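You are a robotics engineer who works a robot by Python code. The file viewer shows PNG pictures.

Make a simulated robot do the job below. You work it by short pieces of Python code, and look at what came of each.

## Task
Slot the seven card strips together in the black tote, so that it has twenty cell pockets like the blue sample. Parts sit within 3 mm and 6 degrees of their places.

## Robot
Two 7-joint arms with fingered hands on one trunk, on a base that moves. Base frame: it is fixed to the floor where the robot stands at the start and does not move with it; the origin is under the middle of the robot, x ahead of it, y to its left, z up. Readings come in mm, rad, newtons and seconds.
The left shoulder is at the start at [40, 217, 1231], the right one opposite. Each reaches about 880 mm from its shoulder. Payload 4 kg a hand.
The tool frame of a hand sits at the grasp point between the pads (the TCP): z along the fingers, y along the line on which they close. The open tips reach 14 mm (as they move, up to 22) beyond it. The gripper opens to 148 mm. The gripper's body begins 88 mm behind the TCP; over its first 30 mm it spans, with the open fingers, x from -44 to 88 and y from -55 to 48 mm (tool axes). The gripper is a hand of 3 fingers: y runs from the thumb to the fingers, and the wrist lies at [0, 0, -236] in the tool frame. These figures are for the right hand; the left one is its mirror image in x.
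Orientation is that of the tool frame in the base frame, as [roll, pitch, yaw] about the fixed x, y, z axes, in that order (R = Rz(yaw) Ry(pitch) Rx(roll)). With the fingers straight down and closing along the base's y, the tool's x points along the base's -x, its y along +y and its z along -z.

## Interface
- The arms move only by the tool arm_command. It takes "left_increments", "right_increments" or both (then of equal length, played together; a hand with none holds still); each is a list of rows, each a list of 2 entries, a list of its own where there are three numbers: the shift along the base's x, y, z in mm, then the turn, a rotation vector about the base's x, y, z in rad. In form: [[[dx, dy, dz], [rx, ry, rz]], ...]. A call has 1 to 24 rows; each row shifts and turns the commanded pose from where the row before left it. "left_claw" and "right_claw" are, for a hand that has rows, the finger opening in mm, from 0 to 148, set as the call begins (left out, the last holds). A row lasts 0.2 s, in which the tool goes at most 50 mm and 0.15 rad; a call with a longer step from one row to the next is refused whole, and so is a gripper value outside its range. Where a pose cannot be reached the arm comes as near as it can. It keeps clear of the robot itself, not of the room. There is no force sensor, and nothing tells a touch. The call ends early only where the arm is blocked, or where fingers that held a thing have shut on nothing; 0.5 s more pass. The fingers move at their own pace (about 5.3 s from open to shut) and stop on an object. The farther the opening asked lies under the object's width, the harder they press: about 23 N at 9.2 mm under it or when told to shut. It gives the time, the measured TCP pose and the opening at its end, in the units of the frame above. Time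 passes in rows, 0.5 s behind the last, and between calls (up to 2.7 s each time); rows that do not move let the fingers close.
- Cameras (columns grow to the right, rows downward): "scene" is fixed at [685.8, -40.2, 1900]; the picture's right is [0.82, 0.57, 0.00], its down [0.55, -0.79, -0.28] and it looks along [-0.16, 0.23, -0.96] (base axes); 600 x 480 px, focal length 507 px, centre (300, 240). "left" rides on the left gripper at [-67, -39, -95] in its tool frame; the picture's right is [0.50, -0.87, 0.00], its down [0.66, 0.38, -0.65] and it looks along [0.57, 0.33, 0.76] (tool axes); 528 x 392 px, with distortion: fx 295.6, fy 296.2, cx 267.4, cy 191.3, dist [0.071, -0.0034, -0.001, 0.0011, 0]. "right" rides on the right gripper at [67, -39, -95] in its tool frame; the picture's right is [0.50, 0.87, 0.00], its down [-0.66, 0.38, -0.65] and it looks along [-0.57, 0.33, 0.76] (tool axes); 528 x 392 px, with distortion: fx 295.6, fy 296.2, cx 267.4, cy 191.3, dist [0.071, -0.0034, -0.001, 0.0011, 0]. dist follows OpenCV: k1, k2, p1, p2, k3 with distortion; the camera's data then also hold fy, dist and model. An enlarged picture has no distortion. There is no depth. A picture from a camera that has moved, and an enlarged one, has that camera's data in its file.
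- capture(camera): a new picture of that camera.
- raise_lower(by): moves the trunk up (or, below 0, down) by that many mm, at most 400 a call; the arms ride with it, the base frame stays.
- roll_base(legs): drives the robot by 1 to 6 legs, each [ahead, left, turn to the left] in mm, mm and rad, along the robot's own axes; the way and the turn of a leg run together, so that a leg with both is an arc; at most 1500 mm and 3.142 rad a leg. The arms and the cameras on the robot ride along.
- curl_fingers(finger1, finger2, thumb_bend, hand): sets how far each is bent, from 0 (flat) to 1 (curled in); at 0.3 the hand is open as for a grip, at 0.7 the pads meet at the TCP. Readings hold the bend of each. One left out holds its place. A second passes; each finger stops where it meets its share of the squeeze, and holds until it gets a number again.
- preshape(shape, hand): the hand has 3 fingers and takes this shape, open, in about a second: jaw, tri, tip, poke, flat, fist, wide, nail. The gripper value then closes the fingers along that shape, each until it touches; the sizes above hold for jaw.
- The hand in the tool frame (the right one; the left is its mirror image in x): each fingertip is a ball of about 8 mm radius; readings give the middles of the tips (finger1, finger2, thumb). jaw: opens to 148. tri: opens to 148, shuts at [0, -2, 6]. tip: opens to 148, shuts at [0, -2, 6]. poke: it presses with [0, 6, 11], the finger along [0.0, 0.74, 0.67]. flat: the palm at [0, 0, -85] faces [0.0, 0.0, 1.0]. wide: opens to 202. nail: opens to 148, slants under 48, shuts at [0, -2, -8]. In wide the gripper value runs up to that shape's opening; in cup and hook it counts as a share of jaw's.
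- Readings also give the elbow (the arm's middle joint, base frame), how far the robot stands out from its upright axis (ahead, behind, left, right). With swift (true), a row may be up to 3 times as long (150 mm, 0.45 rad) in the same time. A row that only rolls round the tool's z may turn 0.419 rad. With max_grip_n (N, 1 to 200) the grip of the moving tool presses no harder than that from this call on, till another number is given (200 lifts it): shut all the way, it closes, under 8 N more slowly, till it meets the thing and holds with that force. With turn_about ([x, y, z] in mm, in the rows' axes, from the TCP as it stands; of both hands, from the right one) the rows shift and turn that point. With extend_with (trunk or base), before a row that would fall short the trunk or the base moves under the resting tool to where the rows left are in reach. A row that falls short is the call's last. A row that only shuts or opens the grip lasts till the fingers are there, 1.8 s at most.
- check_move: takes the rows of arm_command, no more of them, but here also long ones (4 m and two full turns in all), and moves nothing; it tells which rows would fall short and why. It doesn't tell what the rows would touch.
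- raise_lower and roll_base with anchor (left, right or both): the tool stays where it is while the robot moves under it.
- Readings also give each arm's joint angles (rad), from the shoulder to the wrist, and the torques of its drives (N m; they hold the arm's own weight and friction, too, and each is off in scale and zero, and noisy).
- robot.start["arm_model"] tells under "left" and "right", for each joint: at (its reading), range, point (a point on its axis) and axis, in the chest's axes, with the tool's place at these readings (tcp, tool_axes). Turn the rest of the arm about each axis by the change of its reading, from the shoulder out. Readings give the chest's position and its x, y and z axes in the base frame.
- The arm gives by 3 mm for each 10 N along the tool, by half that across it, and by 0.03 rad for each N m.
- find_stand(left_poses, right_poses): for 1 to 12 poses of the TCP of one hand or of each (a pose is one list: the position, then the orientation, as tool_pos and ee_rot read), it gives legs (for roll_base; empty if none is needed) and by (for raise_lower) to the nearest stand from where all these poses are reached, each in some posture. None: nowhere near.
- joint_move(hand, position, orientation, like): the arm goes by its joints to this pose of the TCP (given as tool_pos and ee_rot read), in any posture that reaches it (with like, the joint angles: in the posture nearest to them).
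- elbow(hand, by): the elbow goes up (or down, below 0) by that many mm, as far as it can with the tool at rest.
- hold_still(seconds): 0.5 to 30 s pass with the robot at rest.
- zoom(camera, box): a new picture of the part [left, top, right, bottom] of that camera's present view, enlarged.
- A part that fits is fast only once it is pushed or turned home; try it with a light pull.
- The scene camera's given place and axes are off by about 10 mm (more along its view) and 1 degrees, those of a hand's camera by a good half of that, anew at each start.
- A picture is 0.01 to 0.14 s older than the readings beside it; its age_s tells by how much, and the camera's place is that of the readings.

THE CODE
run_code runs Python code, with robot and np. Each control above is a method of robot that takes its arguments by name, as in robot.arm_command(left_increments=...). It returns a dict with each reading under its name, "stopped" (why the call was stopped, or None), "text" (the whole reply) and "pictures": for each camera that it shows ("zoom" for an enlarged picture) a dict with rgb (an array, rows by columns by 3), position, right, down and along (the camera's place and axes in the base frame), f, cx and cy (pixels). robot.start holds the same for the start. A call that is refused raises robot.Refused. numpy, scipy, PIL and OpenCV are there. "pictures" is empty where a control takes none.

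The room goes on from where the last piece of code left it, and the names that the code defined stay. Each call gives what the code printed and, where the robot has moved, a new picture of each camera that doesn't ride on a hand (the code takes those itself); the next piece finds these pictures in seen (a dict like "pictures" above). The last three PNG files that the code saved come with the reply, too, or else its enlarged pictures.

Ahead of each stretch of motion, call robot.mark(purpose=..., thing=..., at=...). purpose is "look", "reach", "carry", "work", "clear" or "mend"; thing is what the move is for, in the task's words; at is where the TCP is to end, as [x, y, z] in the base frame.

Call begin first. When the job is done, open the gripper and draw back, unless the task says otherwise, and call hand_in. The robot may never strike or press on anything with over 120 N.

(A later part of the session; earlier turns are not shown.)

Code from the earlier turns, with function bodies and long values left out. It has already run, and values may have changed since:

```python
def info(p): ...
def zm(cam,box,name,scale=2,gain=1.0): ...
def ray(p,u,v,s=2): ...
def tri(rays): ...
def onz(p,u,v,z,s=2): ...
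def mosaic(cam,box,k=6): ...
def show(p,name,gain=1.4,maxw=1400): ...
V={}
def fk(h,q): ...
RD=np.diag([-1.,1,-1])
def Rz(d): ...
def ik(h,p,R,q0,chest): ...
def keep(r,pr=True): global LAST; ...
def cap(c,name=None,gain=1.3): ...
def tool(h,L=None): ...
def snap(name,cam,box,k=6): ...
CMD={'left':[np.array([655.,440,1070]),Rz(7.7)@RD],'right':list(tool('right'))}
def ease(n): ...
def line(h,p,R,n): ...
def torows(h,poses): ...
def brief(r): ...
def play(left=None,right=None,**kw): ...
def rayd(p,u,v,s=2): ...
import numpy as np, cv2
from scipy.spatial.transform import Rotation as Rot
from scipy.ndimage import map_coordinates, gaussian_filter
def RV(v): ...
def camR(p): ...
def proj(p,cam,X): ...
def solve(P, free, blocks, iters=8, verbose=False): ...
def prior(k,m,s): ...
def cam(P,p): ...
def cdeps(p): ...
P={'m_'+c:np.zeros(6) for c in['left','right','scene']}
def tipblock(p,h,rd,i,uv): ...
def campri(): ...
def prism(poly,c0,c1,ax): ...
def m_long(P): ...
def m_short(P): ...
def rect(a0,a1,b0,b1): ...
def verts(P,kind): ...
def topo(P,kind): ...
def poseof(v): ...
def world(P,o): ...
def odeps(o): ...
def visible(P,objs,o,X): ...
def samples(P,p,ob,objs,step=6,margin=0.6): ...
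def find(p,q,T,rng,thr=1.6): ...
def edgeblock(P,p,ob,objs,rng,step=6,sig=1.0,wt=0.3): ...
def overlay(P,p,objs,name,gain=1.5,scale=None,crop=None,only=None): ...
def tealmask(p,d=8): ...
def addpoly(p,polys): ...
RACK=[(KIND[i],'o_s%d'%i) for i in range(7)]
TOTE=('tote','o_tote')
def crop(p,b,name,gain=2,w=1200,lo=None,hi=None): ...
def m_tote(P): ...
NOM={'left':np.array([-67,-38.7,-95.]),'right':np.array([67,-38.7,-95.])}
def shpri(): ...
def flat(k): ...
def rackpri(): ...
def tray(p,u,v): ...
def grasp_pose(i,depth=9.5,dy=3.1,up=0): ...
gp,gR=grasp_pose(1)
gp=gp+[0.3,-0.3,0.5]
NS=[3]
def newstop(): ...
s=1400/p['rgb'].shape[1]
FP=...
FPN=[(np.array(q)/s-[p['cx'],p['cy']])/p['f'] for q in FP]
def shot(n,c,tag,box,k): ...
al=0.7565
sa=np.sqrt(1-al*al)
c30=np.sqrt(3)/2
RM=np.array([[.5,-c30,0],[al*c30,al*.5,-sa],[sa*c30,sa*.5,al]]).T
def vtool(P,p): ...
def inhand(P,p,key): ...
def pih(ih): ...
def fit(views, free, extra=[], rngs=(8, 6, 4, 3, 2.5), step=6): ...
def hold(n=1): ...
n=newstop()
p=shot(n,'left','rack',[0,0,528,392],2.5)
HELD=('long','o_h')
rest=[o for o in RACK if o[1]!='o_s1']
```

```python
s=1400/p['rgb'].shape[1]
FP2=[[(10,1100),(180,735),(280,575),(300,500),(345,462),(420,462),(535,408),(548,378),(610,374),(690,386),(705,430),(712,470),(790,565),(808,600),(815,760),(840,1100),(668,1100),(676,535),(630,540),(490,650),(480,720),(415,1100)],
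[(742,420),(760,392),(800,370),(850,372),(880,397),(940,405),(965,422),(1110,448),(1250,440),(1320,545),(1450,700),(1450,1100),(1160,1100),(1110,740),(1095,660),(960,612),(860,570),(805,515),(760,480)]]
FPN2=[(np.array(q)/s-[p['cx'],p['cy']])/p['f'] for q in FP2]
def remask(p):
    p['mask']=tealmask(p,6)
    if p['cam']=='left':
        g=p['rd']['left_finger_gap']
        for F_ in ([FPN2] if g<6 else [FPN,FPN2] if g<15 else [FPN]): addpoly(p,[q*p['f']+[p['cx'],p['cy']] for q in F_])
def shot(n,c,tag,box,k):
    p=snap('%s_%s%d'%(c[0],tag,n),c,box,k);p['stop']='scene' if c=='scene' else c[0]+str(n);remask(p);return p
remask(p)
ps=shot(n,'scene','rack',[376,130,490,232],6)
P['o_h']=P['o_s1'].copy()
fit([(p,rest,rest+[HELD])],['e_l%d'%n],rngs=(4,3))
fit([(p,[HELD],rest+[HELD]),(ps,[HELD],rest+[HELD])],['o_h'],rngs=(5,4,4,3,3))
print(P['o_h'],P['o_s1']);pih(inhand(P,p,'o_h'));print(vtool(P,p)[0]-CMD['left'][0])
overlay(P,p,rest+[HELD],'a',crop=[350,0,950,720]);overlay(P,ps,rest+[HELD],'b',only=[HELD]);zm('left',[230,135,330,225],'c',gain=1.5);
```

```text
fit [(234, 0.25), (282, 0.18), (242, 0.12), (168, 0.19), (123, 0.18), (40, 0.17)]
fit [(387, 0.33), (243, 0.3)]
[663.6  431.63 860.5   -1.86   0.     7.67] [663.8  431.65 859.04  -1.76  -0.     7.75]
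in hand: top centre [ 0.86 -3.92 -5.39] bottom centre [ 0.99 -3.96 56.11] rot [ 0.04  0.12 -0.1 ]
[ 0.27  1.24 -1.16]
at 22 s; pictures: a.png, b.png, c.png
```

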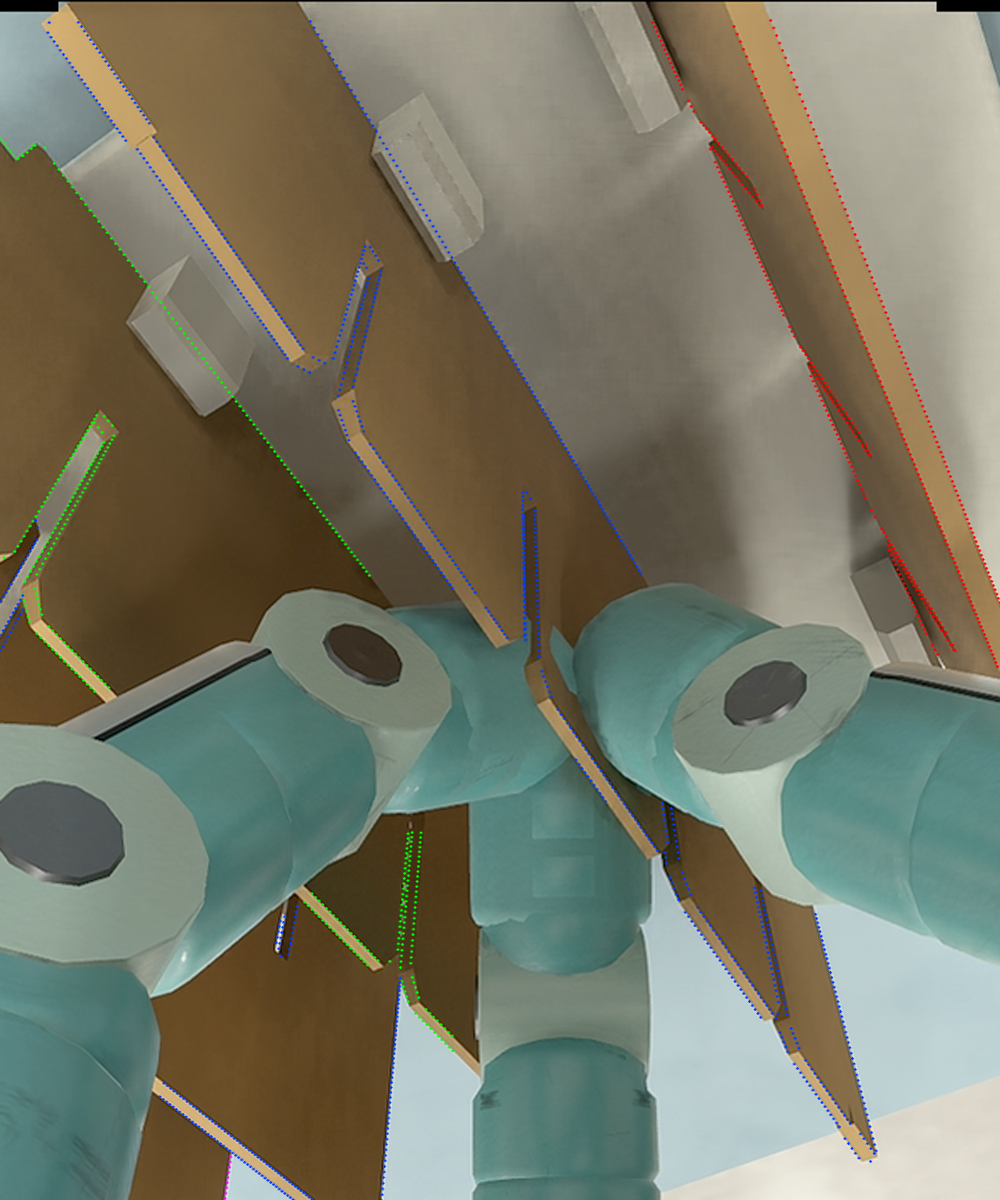

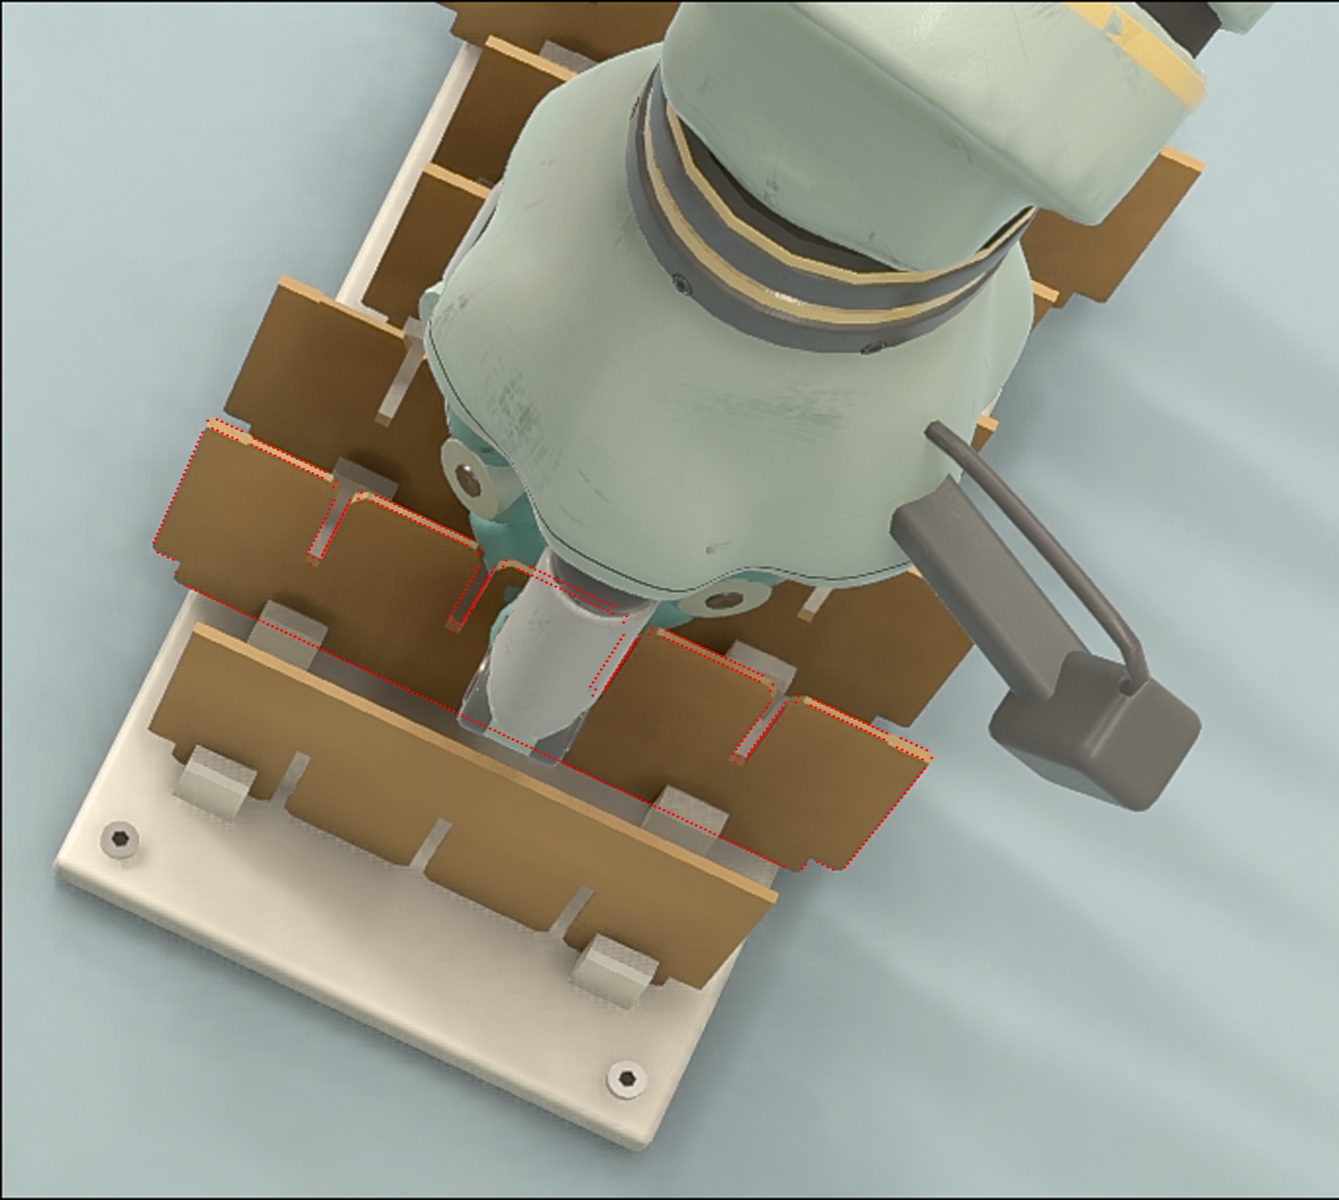

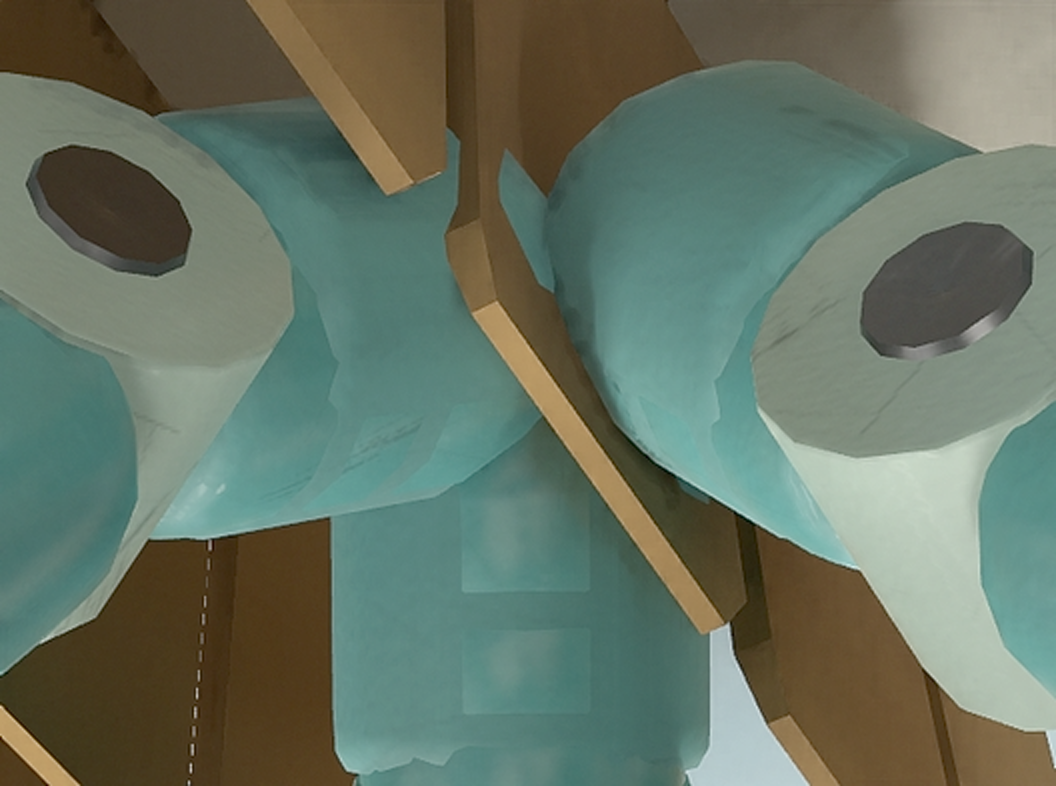

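```python
IH=inhand(P,p,'o_h')
def blend(segs,h='left'):
    # segs: (target pos, target R, first row, last row); segments may overlap in time
    p0,R0=CMD[h];n=max(s[3] for s in segs);out=[]
    for k in range(1,n+1):
        p,R=p0.copy(),R0.copy();pp,Rp_=p0,R0
        for tp_,tR_,a,b in segs:
            s=np.clip((k-a)/(b-a),0,1);s=0.5-0.5*np.cos(np.pi*s)
            p=p+(np.array(tp_)-pp)*s;R=Rot.from_rotvec(Rot.from_matrix(tR_@Rp_.T).as_rotvec()*s).as_matrix()@R;pp,Rp_=np.array(tp_),tR_
        out.append((p,R))
    return out
def place(kind,j,up=0):
    t,R=poseof(P['o_tote']);fl=P['sh_tote'][11]
    if kind=='long': return t+R@[28*j,0,fl+up],R@Rz(-90)
    return t+R@[0,28*j,fl+up],R
def toolfor(pose,ih):
    R=pose[1]@ih[1].T;return pose[0]-R@ih[0],R
tp_,tR_=toolfor(place('long',1),IH);print(tp_)
robot.mark(purpose='carry',thing='first long card strip into the black tote',at=tp_.tolist())
c0,R0=CMD['left']
r=play(blend([(c0+R0@[0,0,-82],R0,0,8)]))
n=newstop();p=shot(n,'left','rack',[100,0,420,300],3)
def sethand(p,ih,key='o_h'):
    tp,tR=vtool(P,p);setpose(key,tp+tR@ih[0],tR@ih[1])
def setpose(key,t,R):
    yaw=np.degrees(np.arctan2(R[1,0],R[0,0]));rv=Rot.from_matrix(Rz(-yaw)@R).as_rotvec(degrees=True);P[key]=np.r_[t,rv[:2],yaw+rv[2]]
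sethand(p,IH)
fit([(p,rest,rest+[HELD])],['e_l%d'%n],rngs=(8,6,4,3))
sethand(p,IH)
ps=shot(n,'scene','rack',[376,110,490,232],6)
fit([(p,[HELD],rest+[HELD]),(ps,[HELD],rest+[HELD])],['o_h'],rngs=(5,4,4,3,3))
print(P['o_h']);pih(inhand(P,p,'o_h'));print(vtool(P,p)[0]-CMD['left'][0])
overlay(P,p,rest+[HELD],'a');overlay(P,ps,rest+[HELD],'b',only=[HELD]);
```

```text
[695.19 -45.41 909.88]
t 24.2 stopped None pos [ 660.9  438.2 1000.7] err [-2.2  -0.49  1.13] rot err deg [ 0.02 -0.11 -0.15] gap 2.5 tips [[-6.1, 3.6, 5.3], [6.1, 4.0, 5.4], [0.4, -8.4, 5.0]] bend [0.71, 0.71, 0.69]
  q [1.791, 1.285, -1.824, 1.813, -2.063, 1.803, -1.48] tau [12.31, -3.47, 6.33, -1.03, 0.03, 0.08, -0.04] chest [233.2, 0.3, 1229.1]
fit [(246, 0.15), (147, 0.18), (231, 0.13), (149, 0.1), (51, 0.24), (9, 0.08)]
fit [(452, 0.4), (271, 0.2)]
[662.32 434.76 943.62  -0.73  -0.13   7.57]
in hand: top centre [ 0.76 -4.23 -6.05] bottom centre [ 0.84 -3.11 55.44] rot [-1.05  0.07 -0.01]
[-0.76  0.93 -0.63]
at 24 s; pictures: scene, a.png, b.png
```

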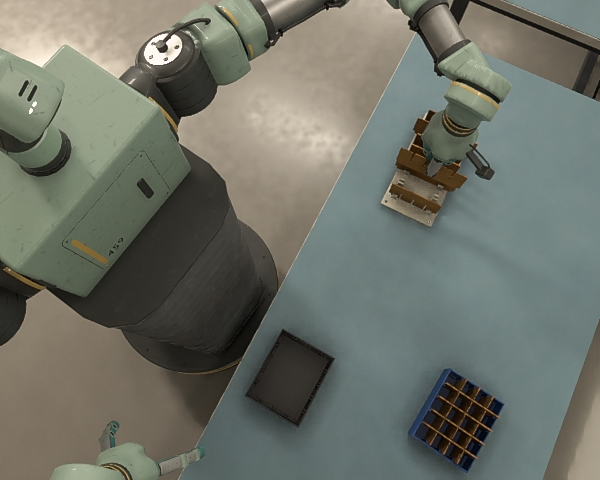

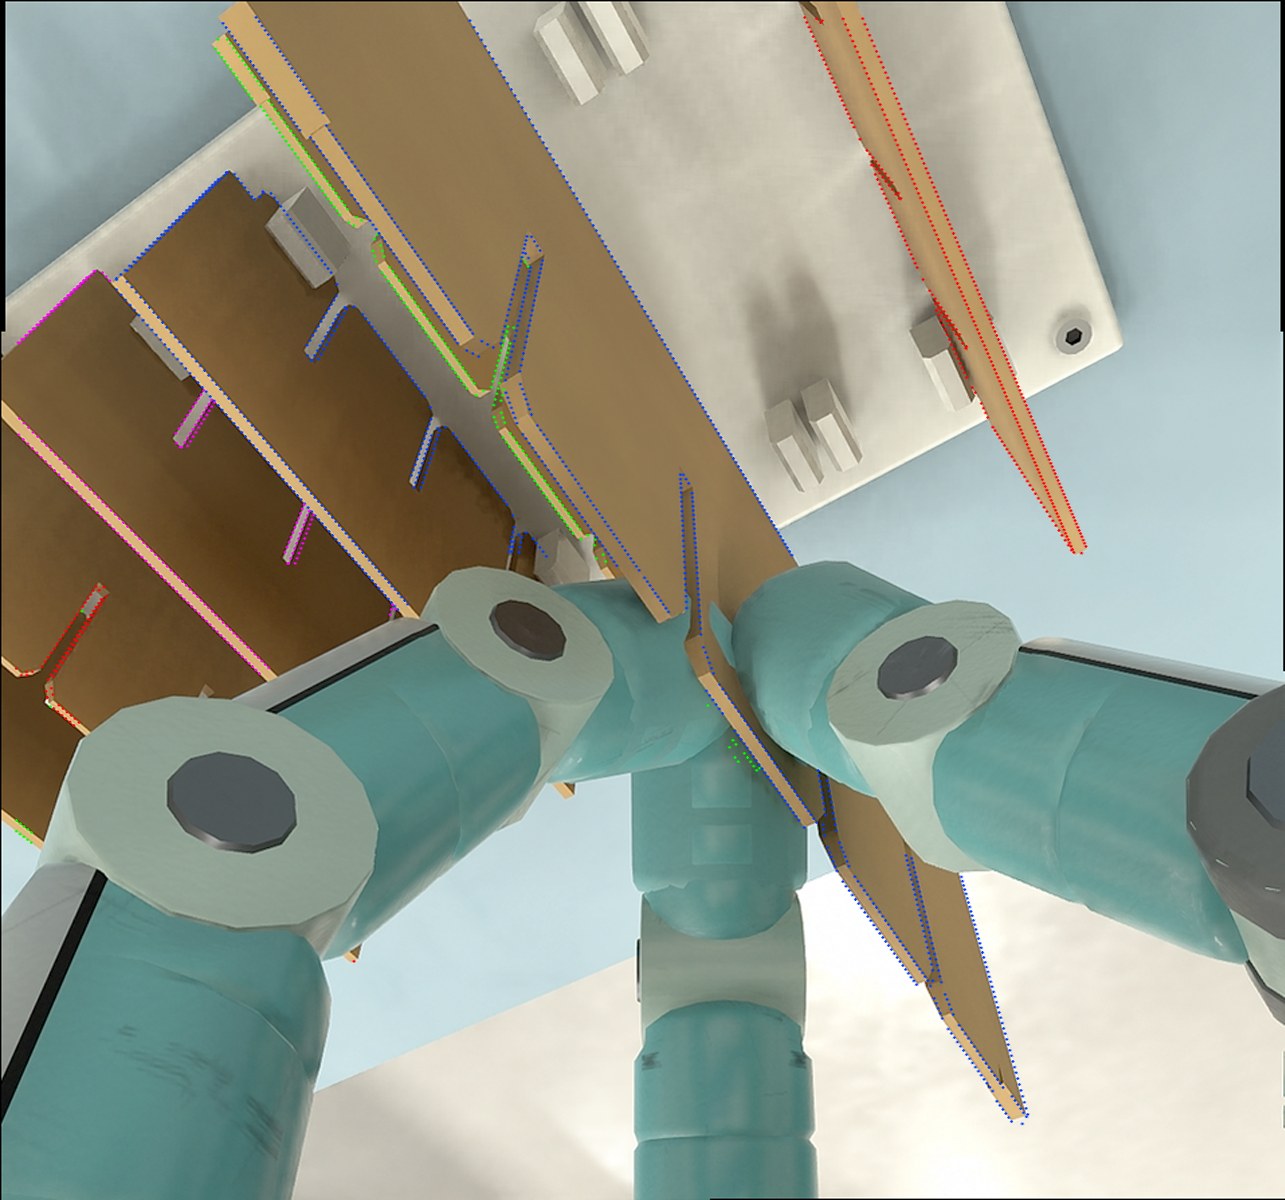

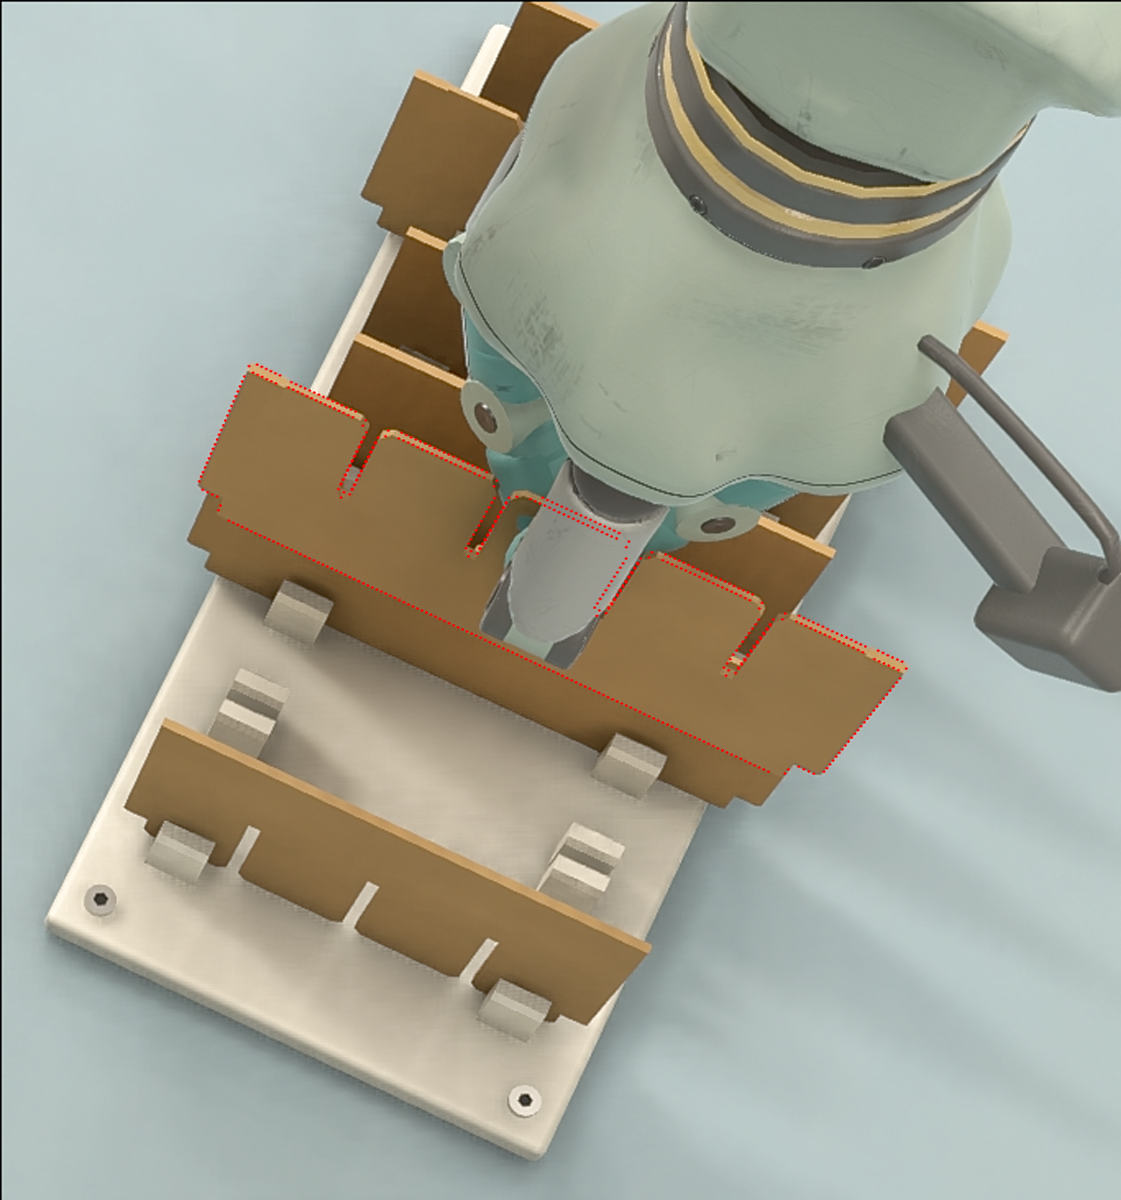

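```python
IH=inhand(P,p,'o_h')
tp_,tR_=toolfor(place('long',1,45),IH);c0,R0=CMD['left']
path=blend([([tp_[0],tp_[1],c0[2]],tR_,0,19),(tp_,tR_,12,22)])
print(robot.check_move(left_increments=torows('left',path))['text'])
r=play(path)
n=newstop()
pl=shot(n,'left','tote',[40,0,500,330],3);pr=shot(n,'right','tote',[250,170,400,335],6);ps=shot(n,'scene','tote',[240,322,340,434],6)
sethand(pl,IH)
for q,nm in[(pl,'a'),(pr,'b'),(ps,'c')]: overlay(P,q,[TOTE,HELD],nm,gain=1.8)
```

```text
every row is in reach
left fingertips at the last pose, as now bent (base frame): [[700.0, -51.0, 949.0], [698.0, -39.0, 949.0], [686.0, -46.0, 949.0]]
t 29.7 stopped None pos [695.3 -45.8 954.1] err [-0.07 -0.5  -0.04] rot err deg [ 0.08 -0.15 -0.11] gap 2.5 tips [[-6.1, 3.6, 5.3], [6.1, 4.0, 5.4], [0.4, -8.4, 5.0]] bend [0.71, 0.71, 0.69]
  q [1.658, 0.101, -1.819, 1.588, -1.944, 1.587, -2.049] tau [19.27, 0.62, 5.8, -0.92, -0.02, 0.01, 0.01] chest [235.6, -2.4, 1230.6]
at 30 s; pictures: scene, a.png, b.png, c.png
```

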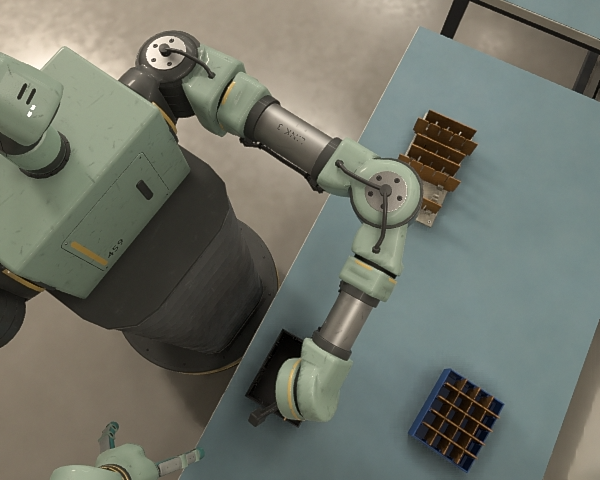

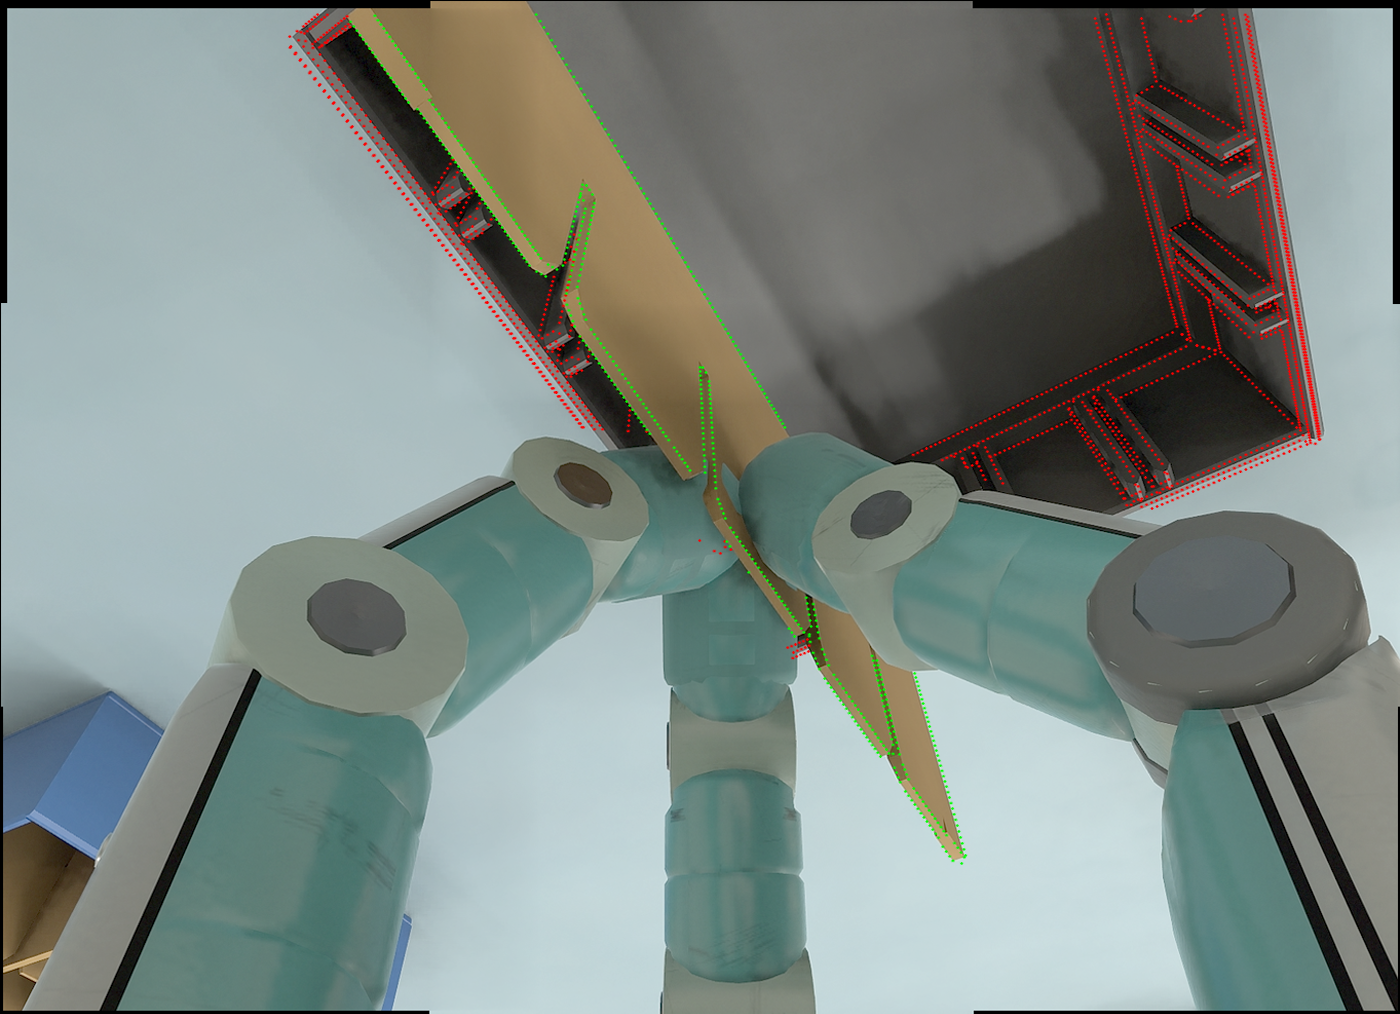

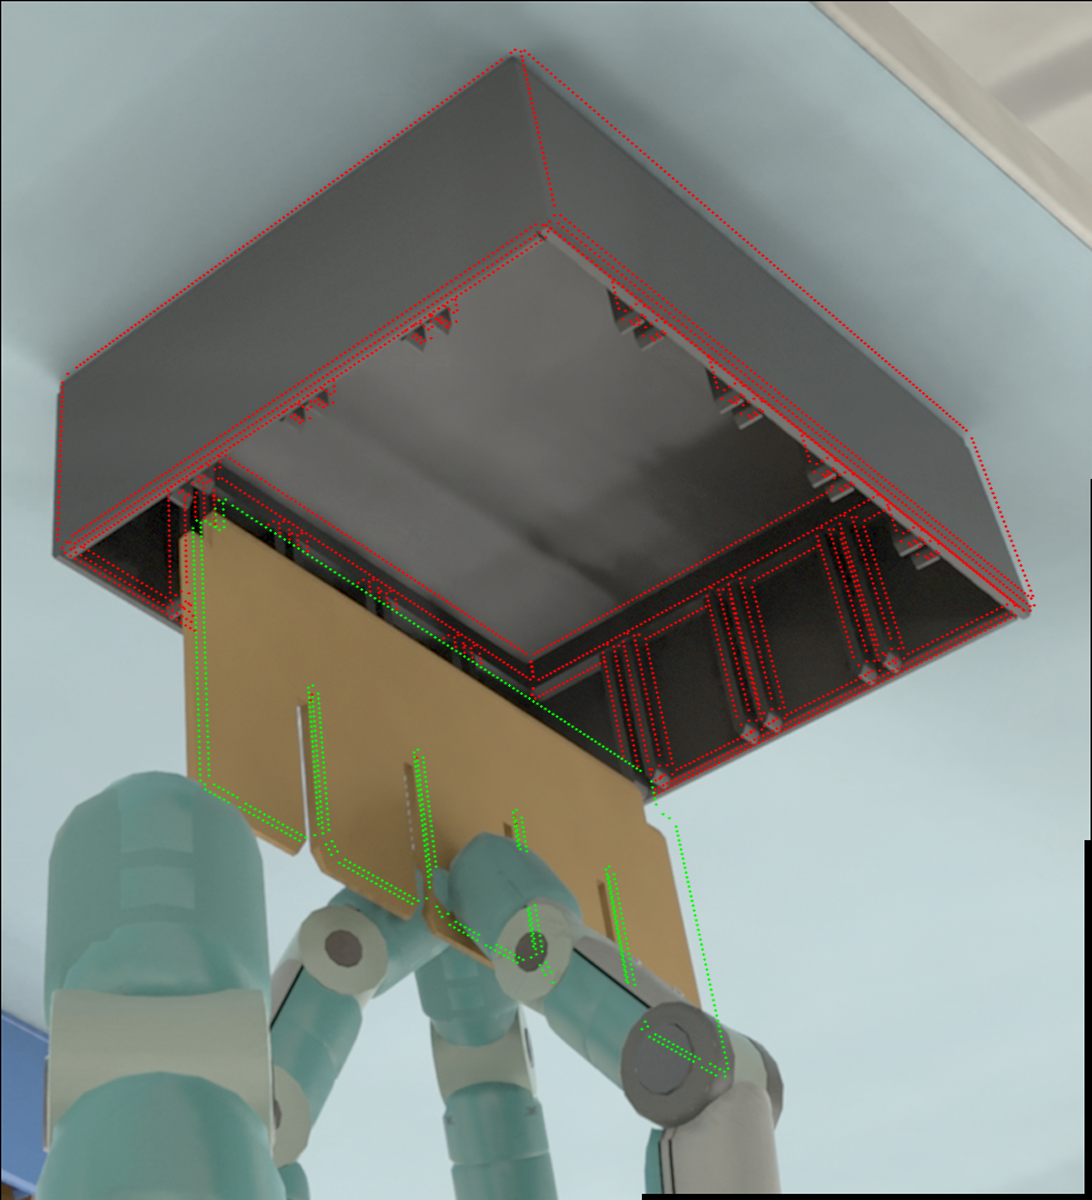

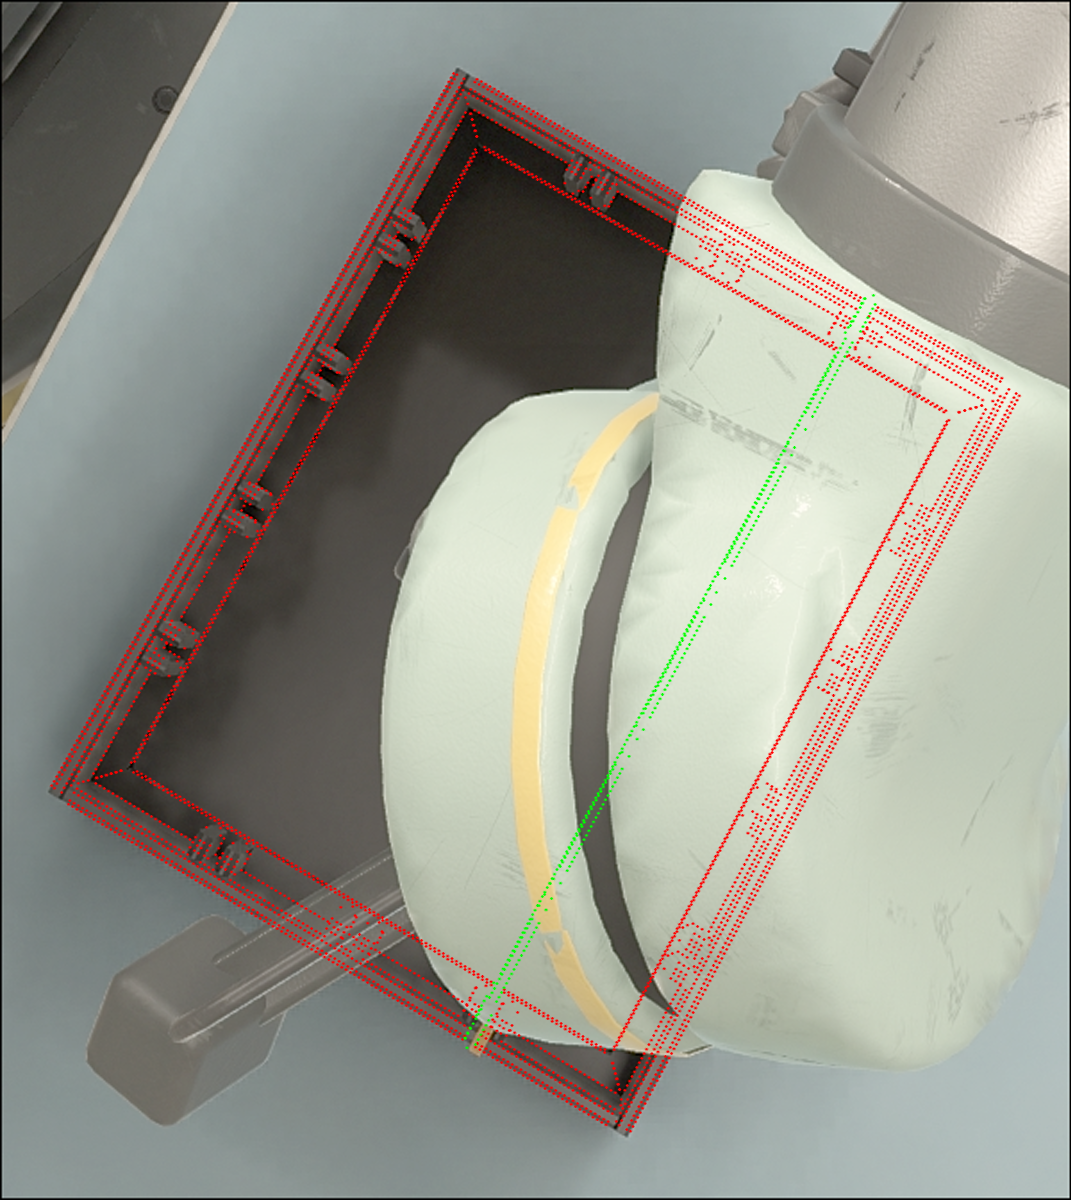

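```python
def brown(p):
    if '_b' not in p:
        hsv=cv2.cvtColor(cv2.GaussianBlur(p['rgb'],(0,0),1.0),cv2.COLOR_RGB2HSV)
        p['_b0']=((hsv[...,0]>8)&(hsv[...,0]<28)&(hsv[...,1]>90)&(hsv[...,2]>12)).astype(np.uint8)
        p['_b']=cv2.distanceTransform(1-p['_b0'],cv2.DIST_L2,3)
    return p['_b']
def coarse(p,q,T,R):
    if '_d' not in p:
        g=gaussian_filter((255*(p['rgb']/255.)**0.8).astype(np.float32),(1.3,1.3,0));p['_d']=(np.gradient(g,axis=1),np.gradient(g,axis=0))
    gx,gy=p['_d'];h,w=gx.shape[:2];best=(-1,0,0);k=slice(None,None,max(1,len(q)//500));q=q[k];T=T[k]
    for du in range(-R,R+1):
        for dv in range(-R,R+1):
            x=(q[:,0]+du).astype(int).clip(0,w-1);y=(q[:,1]+dv).astype(int).clip(0,h-1)
            s=np.sqrt(np.abs(-gx[y,x]*T[:,1:2]+gy[y,x]*T[:,0:1]).mean(1)).sum()
            if s>best[0]: best=(s,du,dv)
    return np.array(best[1:],float)
def edgeblock(P,p,ob,objs,rng,step=6,sig=1.0,wt=0.3):
    A,Bb,S,q,T=samples(P,p,ob,objs,step)
    if len(A)<3: return None
    if rng<0: q=q+coarse(p,q,T,-rng);rng=4
    N,off,ok=find(p,q,T,rng);tg=q+N*off[:,None];h,w=p['rgb'].shape[:2]
    db=brown(p)[tg[:,1].astype(int).clip(0,h-1),tg[:,0].astype(int).clip(0,w-1)]
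    ok&=(db>2.5) if ob[0]=='tote' else (db<3.5)
    A,Bb,S,N,tg=A[ok],Bb[ok],S[ok],N[ok],tg[ok]
    def fn(P):
        Wd=world(P,ob);X=Wd[A]+(Wd[Bb]-Wd[A])*S[:,None]
        return ((proj(p,cam(P,p),X)-tg)*N).sum(1)/sig
    return (cdeps(p)+odeps(ob),fn,max(0.7,rng/4)/sig,wt)
def report(key,kind,j):
    t0,R0=place(kind,j);t,R=poseof(P[key]);L=P['sh_'+kind][0]/2
    f=lambda x:R0.T@(t+R@np.array(x,float)-t0)-x
    print(key,'vs place (along, across, up): shoulders',f([-L,0,8]),f([L,0,8]),'top',f([0,0,61.5]),'bottom',f([0,0,0]),'rot',Rot.from_matrix(R0.T@R).as_rotvec(degrees=True))
al_=[TOTE,HELD];es=['e_l%d'%n,'e_r%d'%n]
fit([(pl,[TOTE],al_),(pr,[TOTE],al_)],es,rngs=(-14,5,4,3))
sethand(pl,IH)
fit([(pl,al_,al_),(pr,al_,al_)],es+['o_h'],rngs=(-14,4,3,3,2.5))
report('o_h','long',1);pih(inhand(P,pl,'o_h'));print([P[e] for e in es],vtool(P,pl)[0]-CMD['left'][0])
for q,nm in[(pl,'a'),(pr,'b'),(ps,'c')]: overlay(P,q,[TOTE,HELD],nm,gain=1.8,crop=[200,520,380,660] if q is ps else None)
```

```text
fit [(1411, 0.22), (1496, 0.18)]
fit [(1406, 0.23), (447, 0.38), (1489, 0.18), (330, 0.56)]
o_h vs place (along, across, up): shoulders [-0.67  0.62 42.88] [-0.68  0.27 42.56] top [-0.55  0.34 42.72] bottom [-0.69  0.46 42.72] rot [ 0.11  0.13 -0.14]
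in hand: top centre [ 0.87 -3.88 -5.03] bottom centre [ 0.91 -2.73 56.46] rot [-1.07  0.03 -0.03]
[array([ 1.26, -0.09,  0.79,  0.06,  0.1 , -0.09]), array([-0.98,  0.59, -0.81, -0.06,  0.13, -0.06])] [-0.04  0.45 -1.25]
at 30 s; pictures: a.png, b.png, c.png
```

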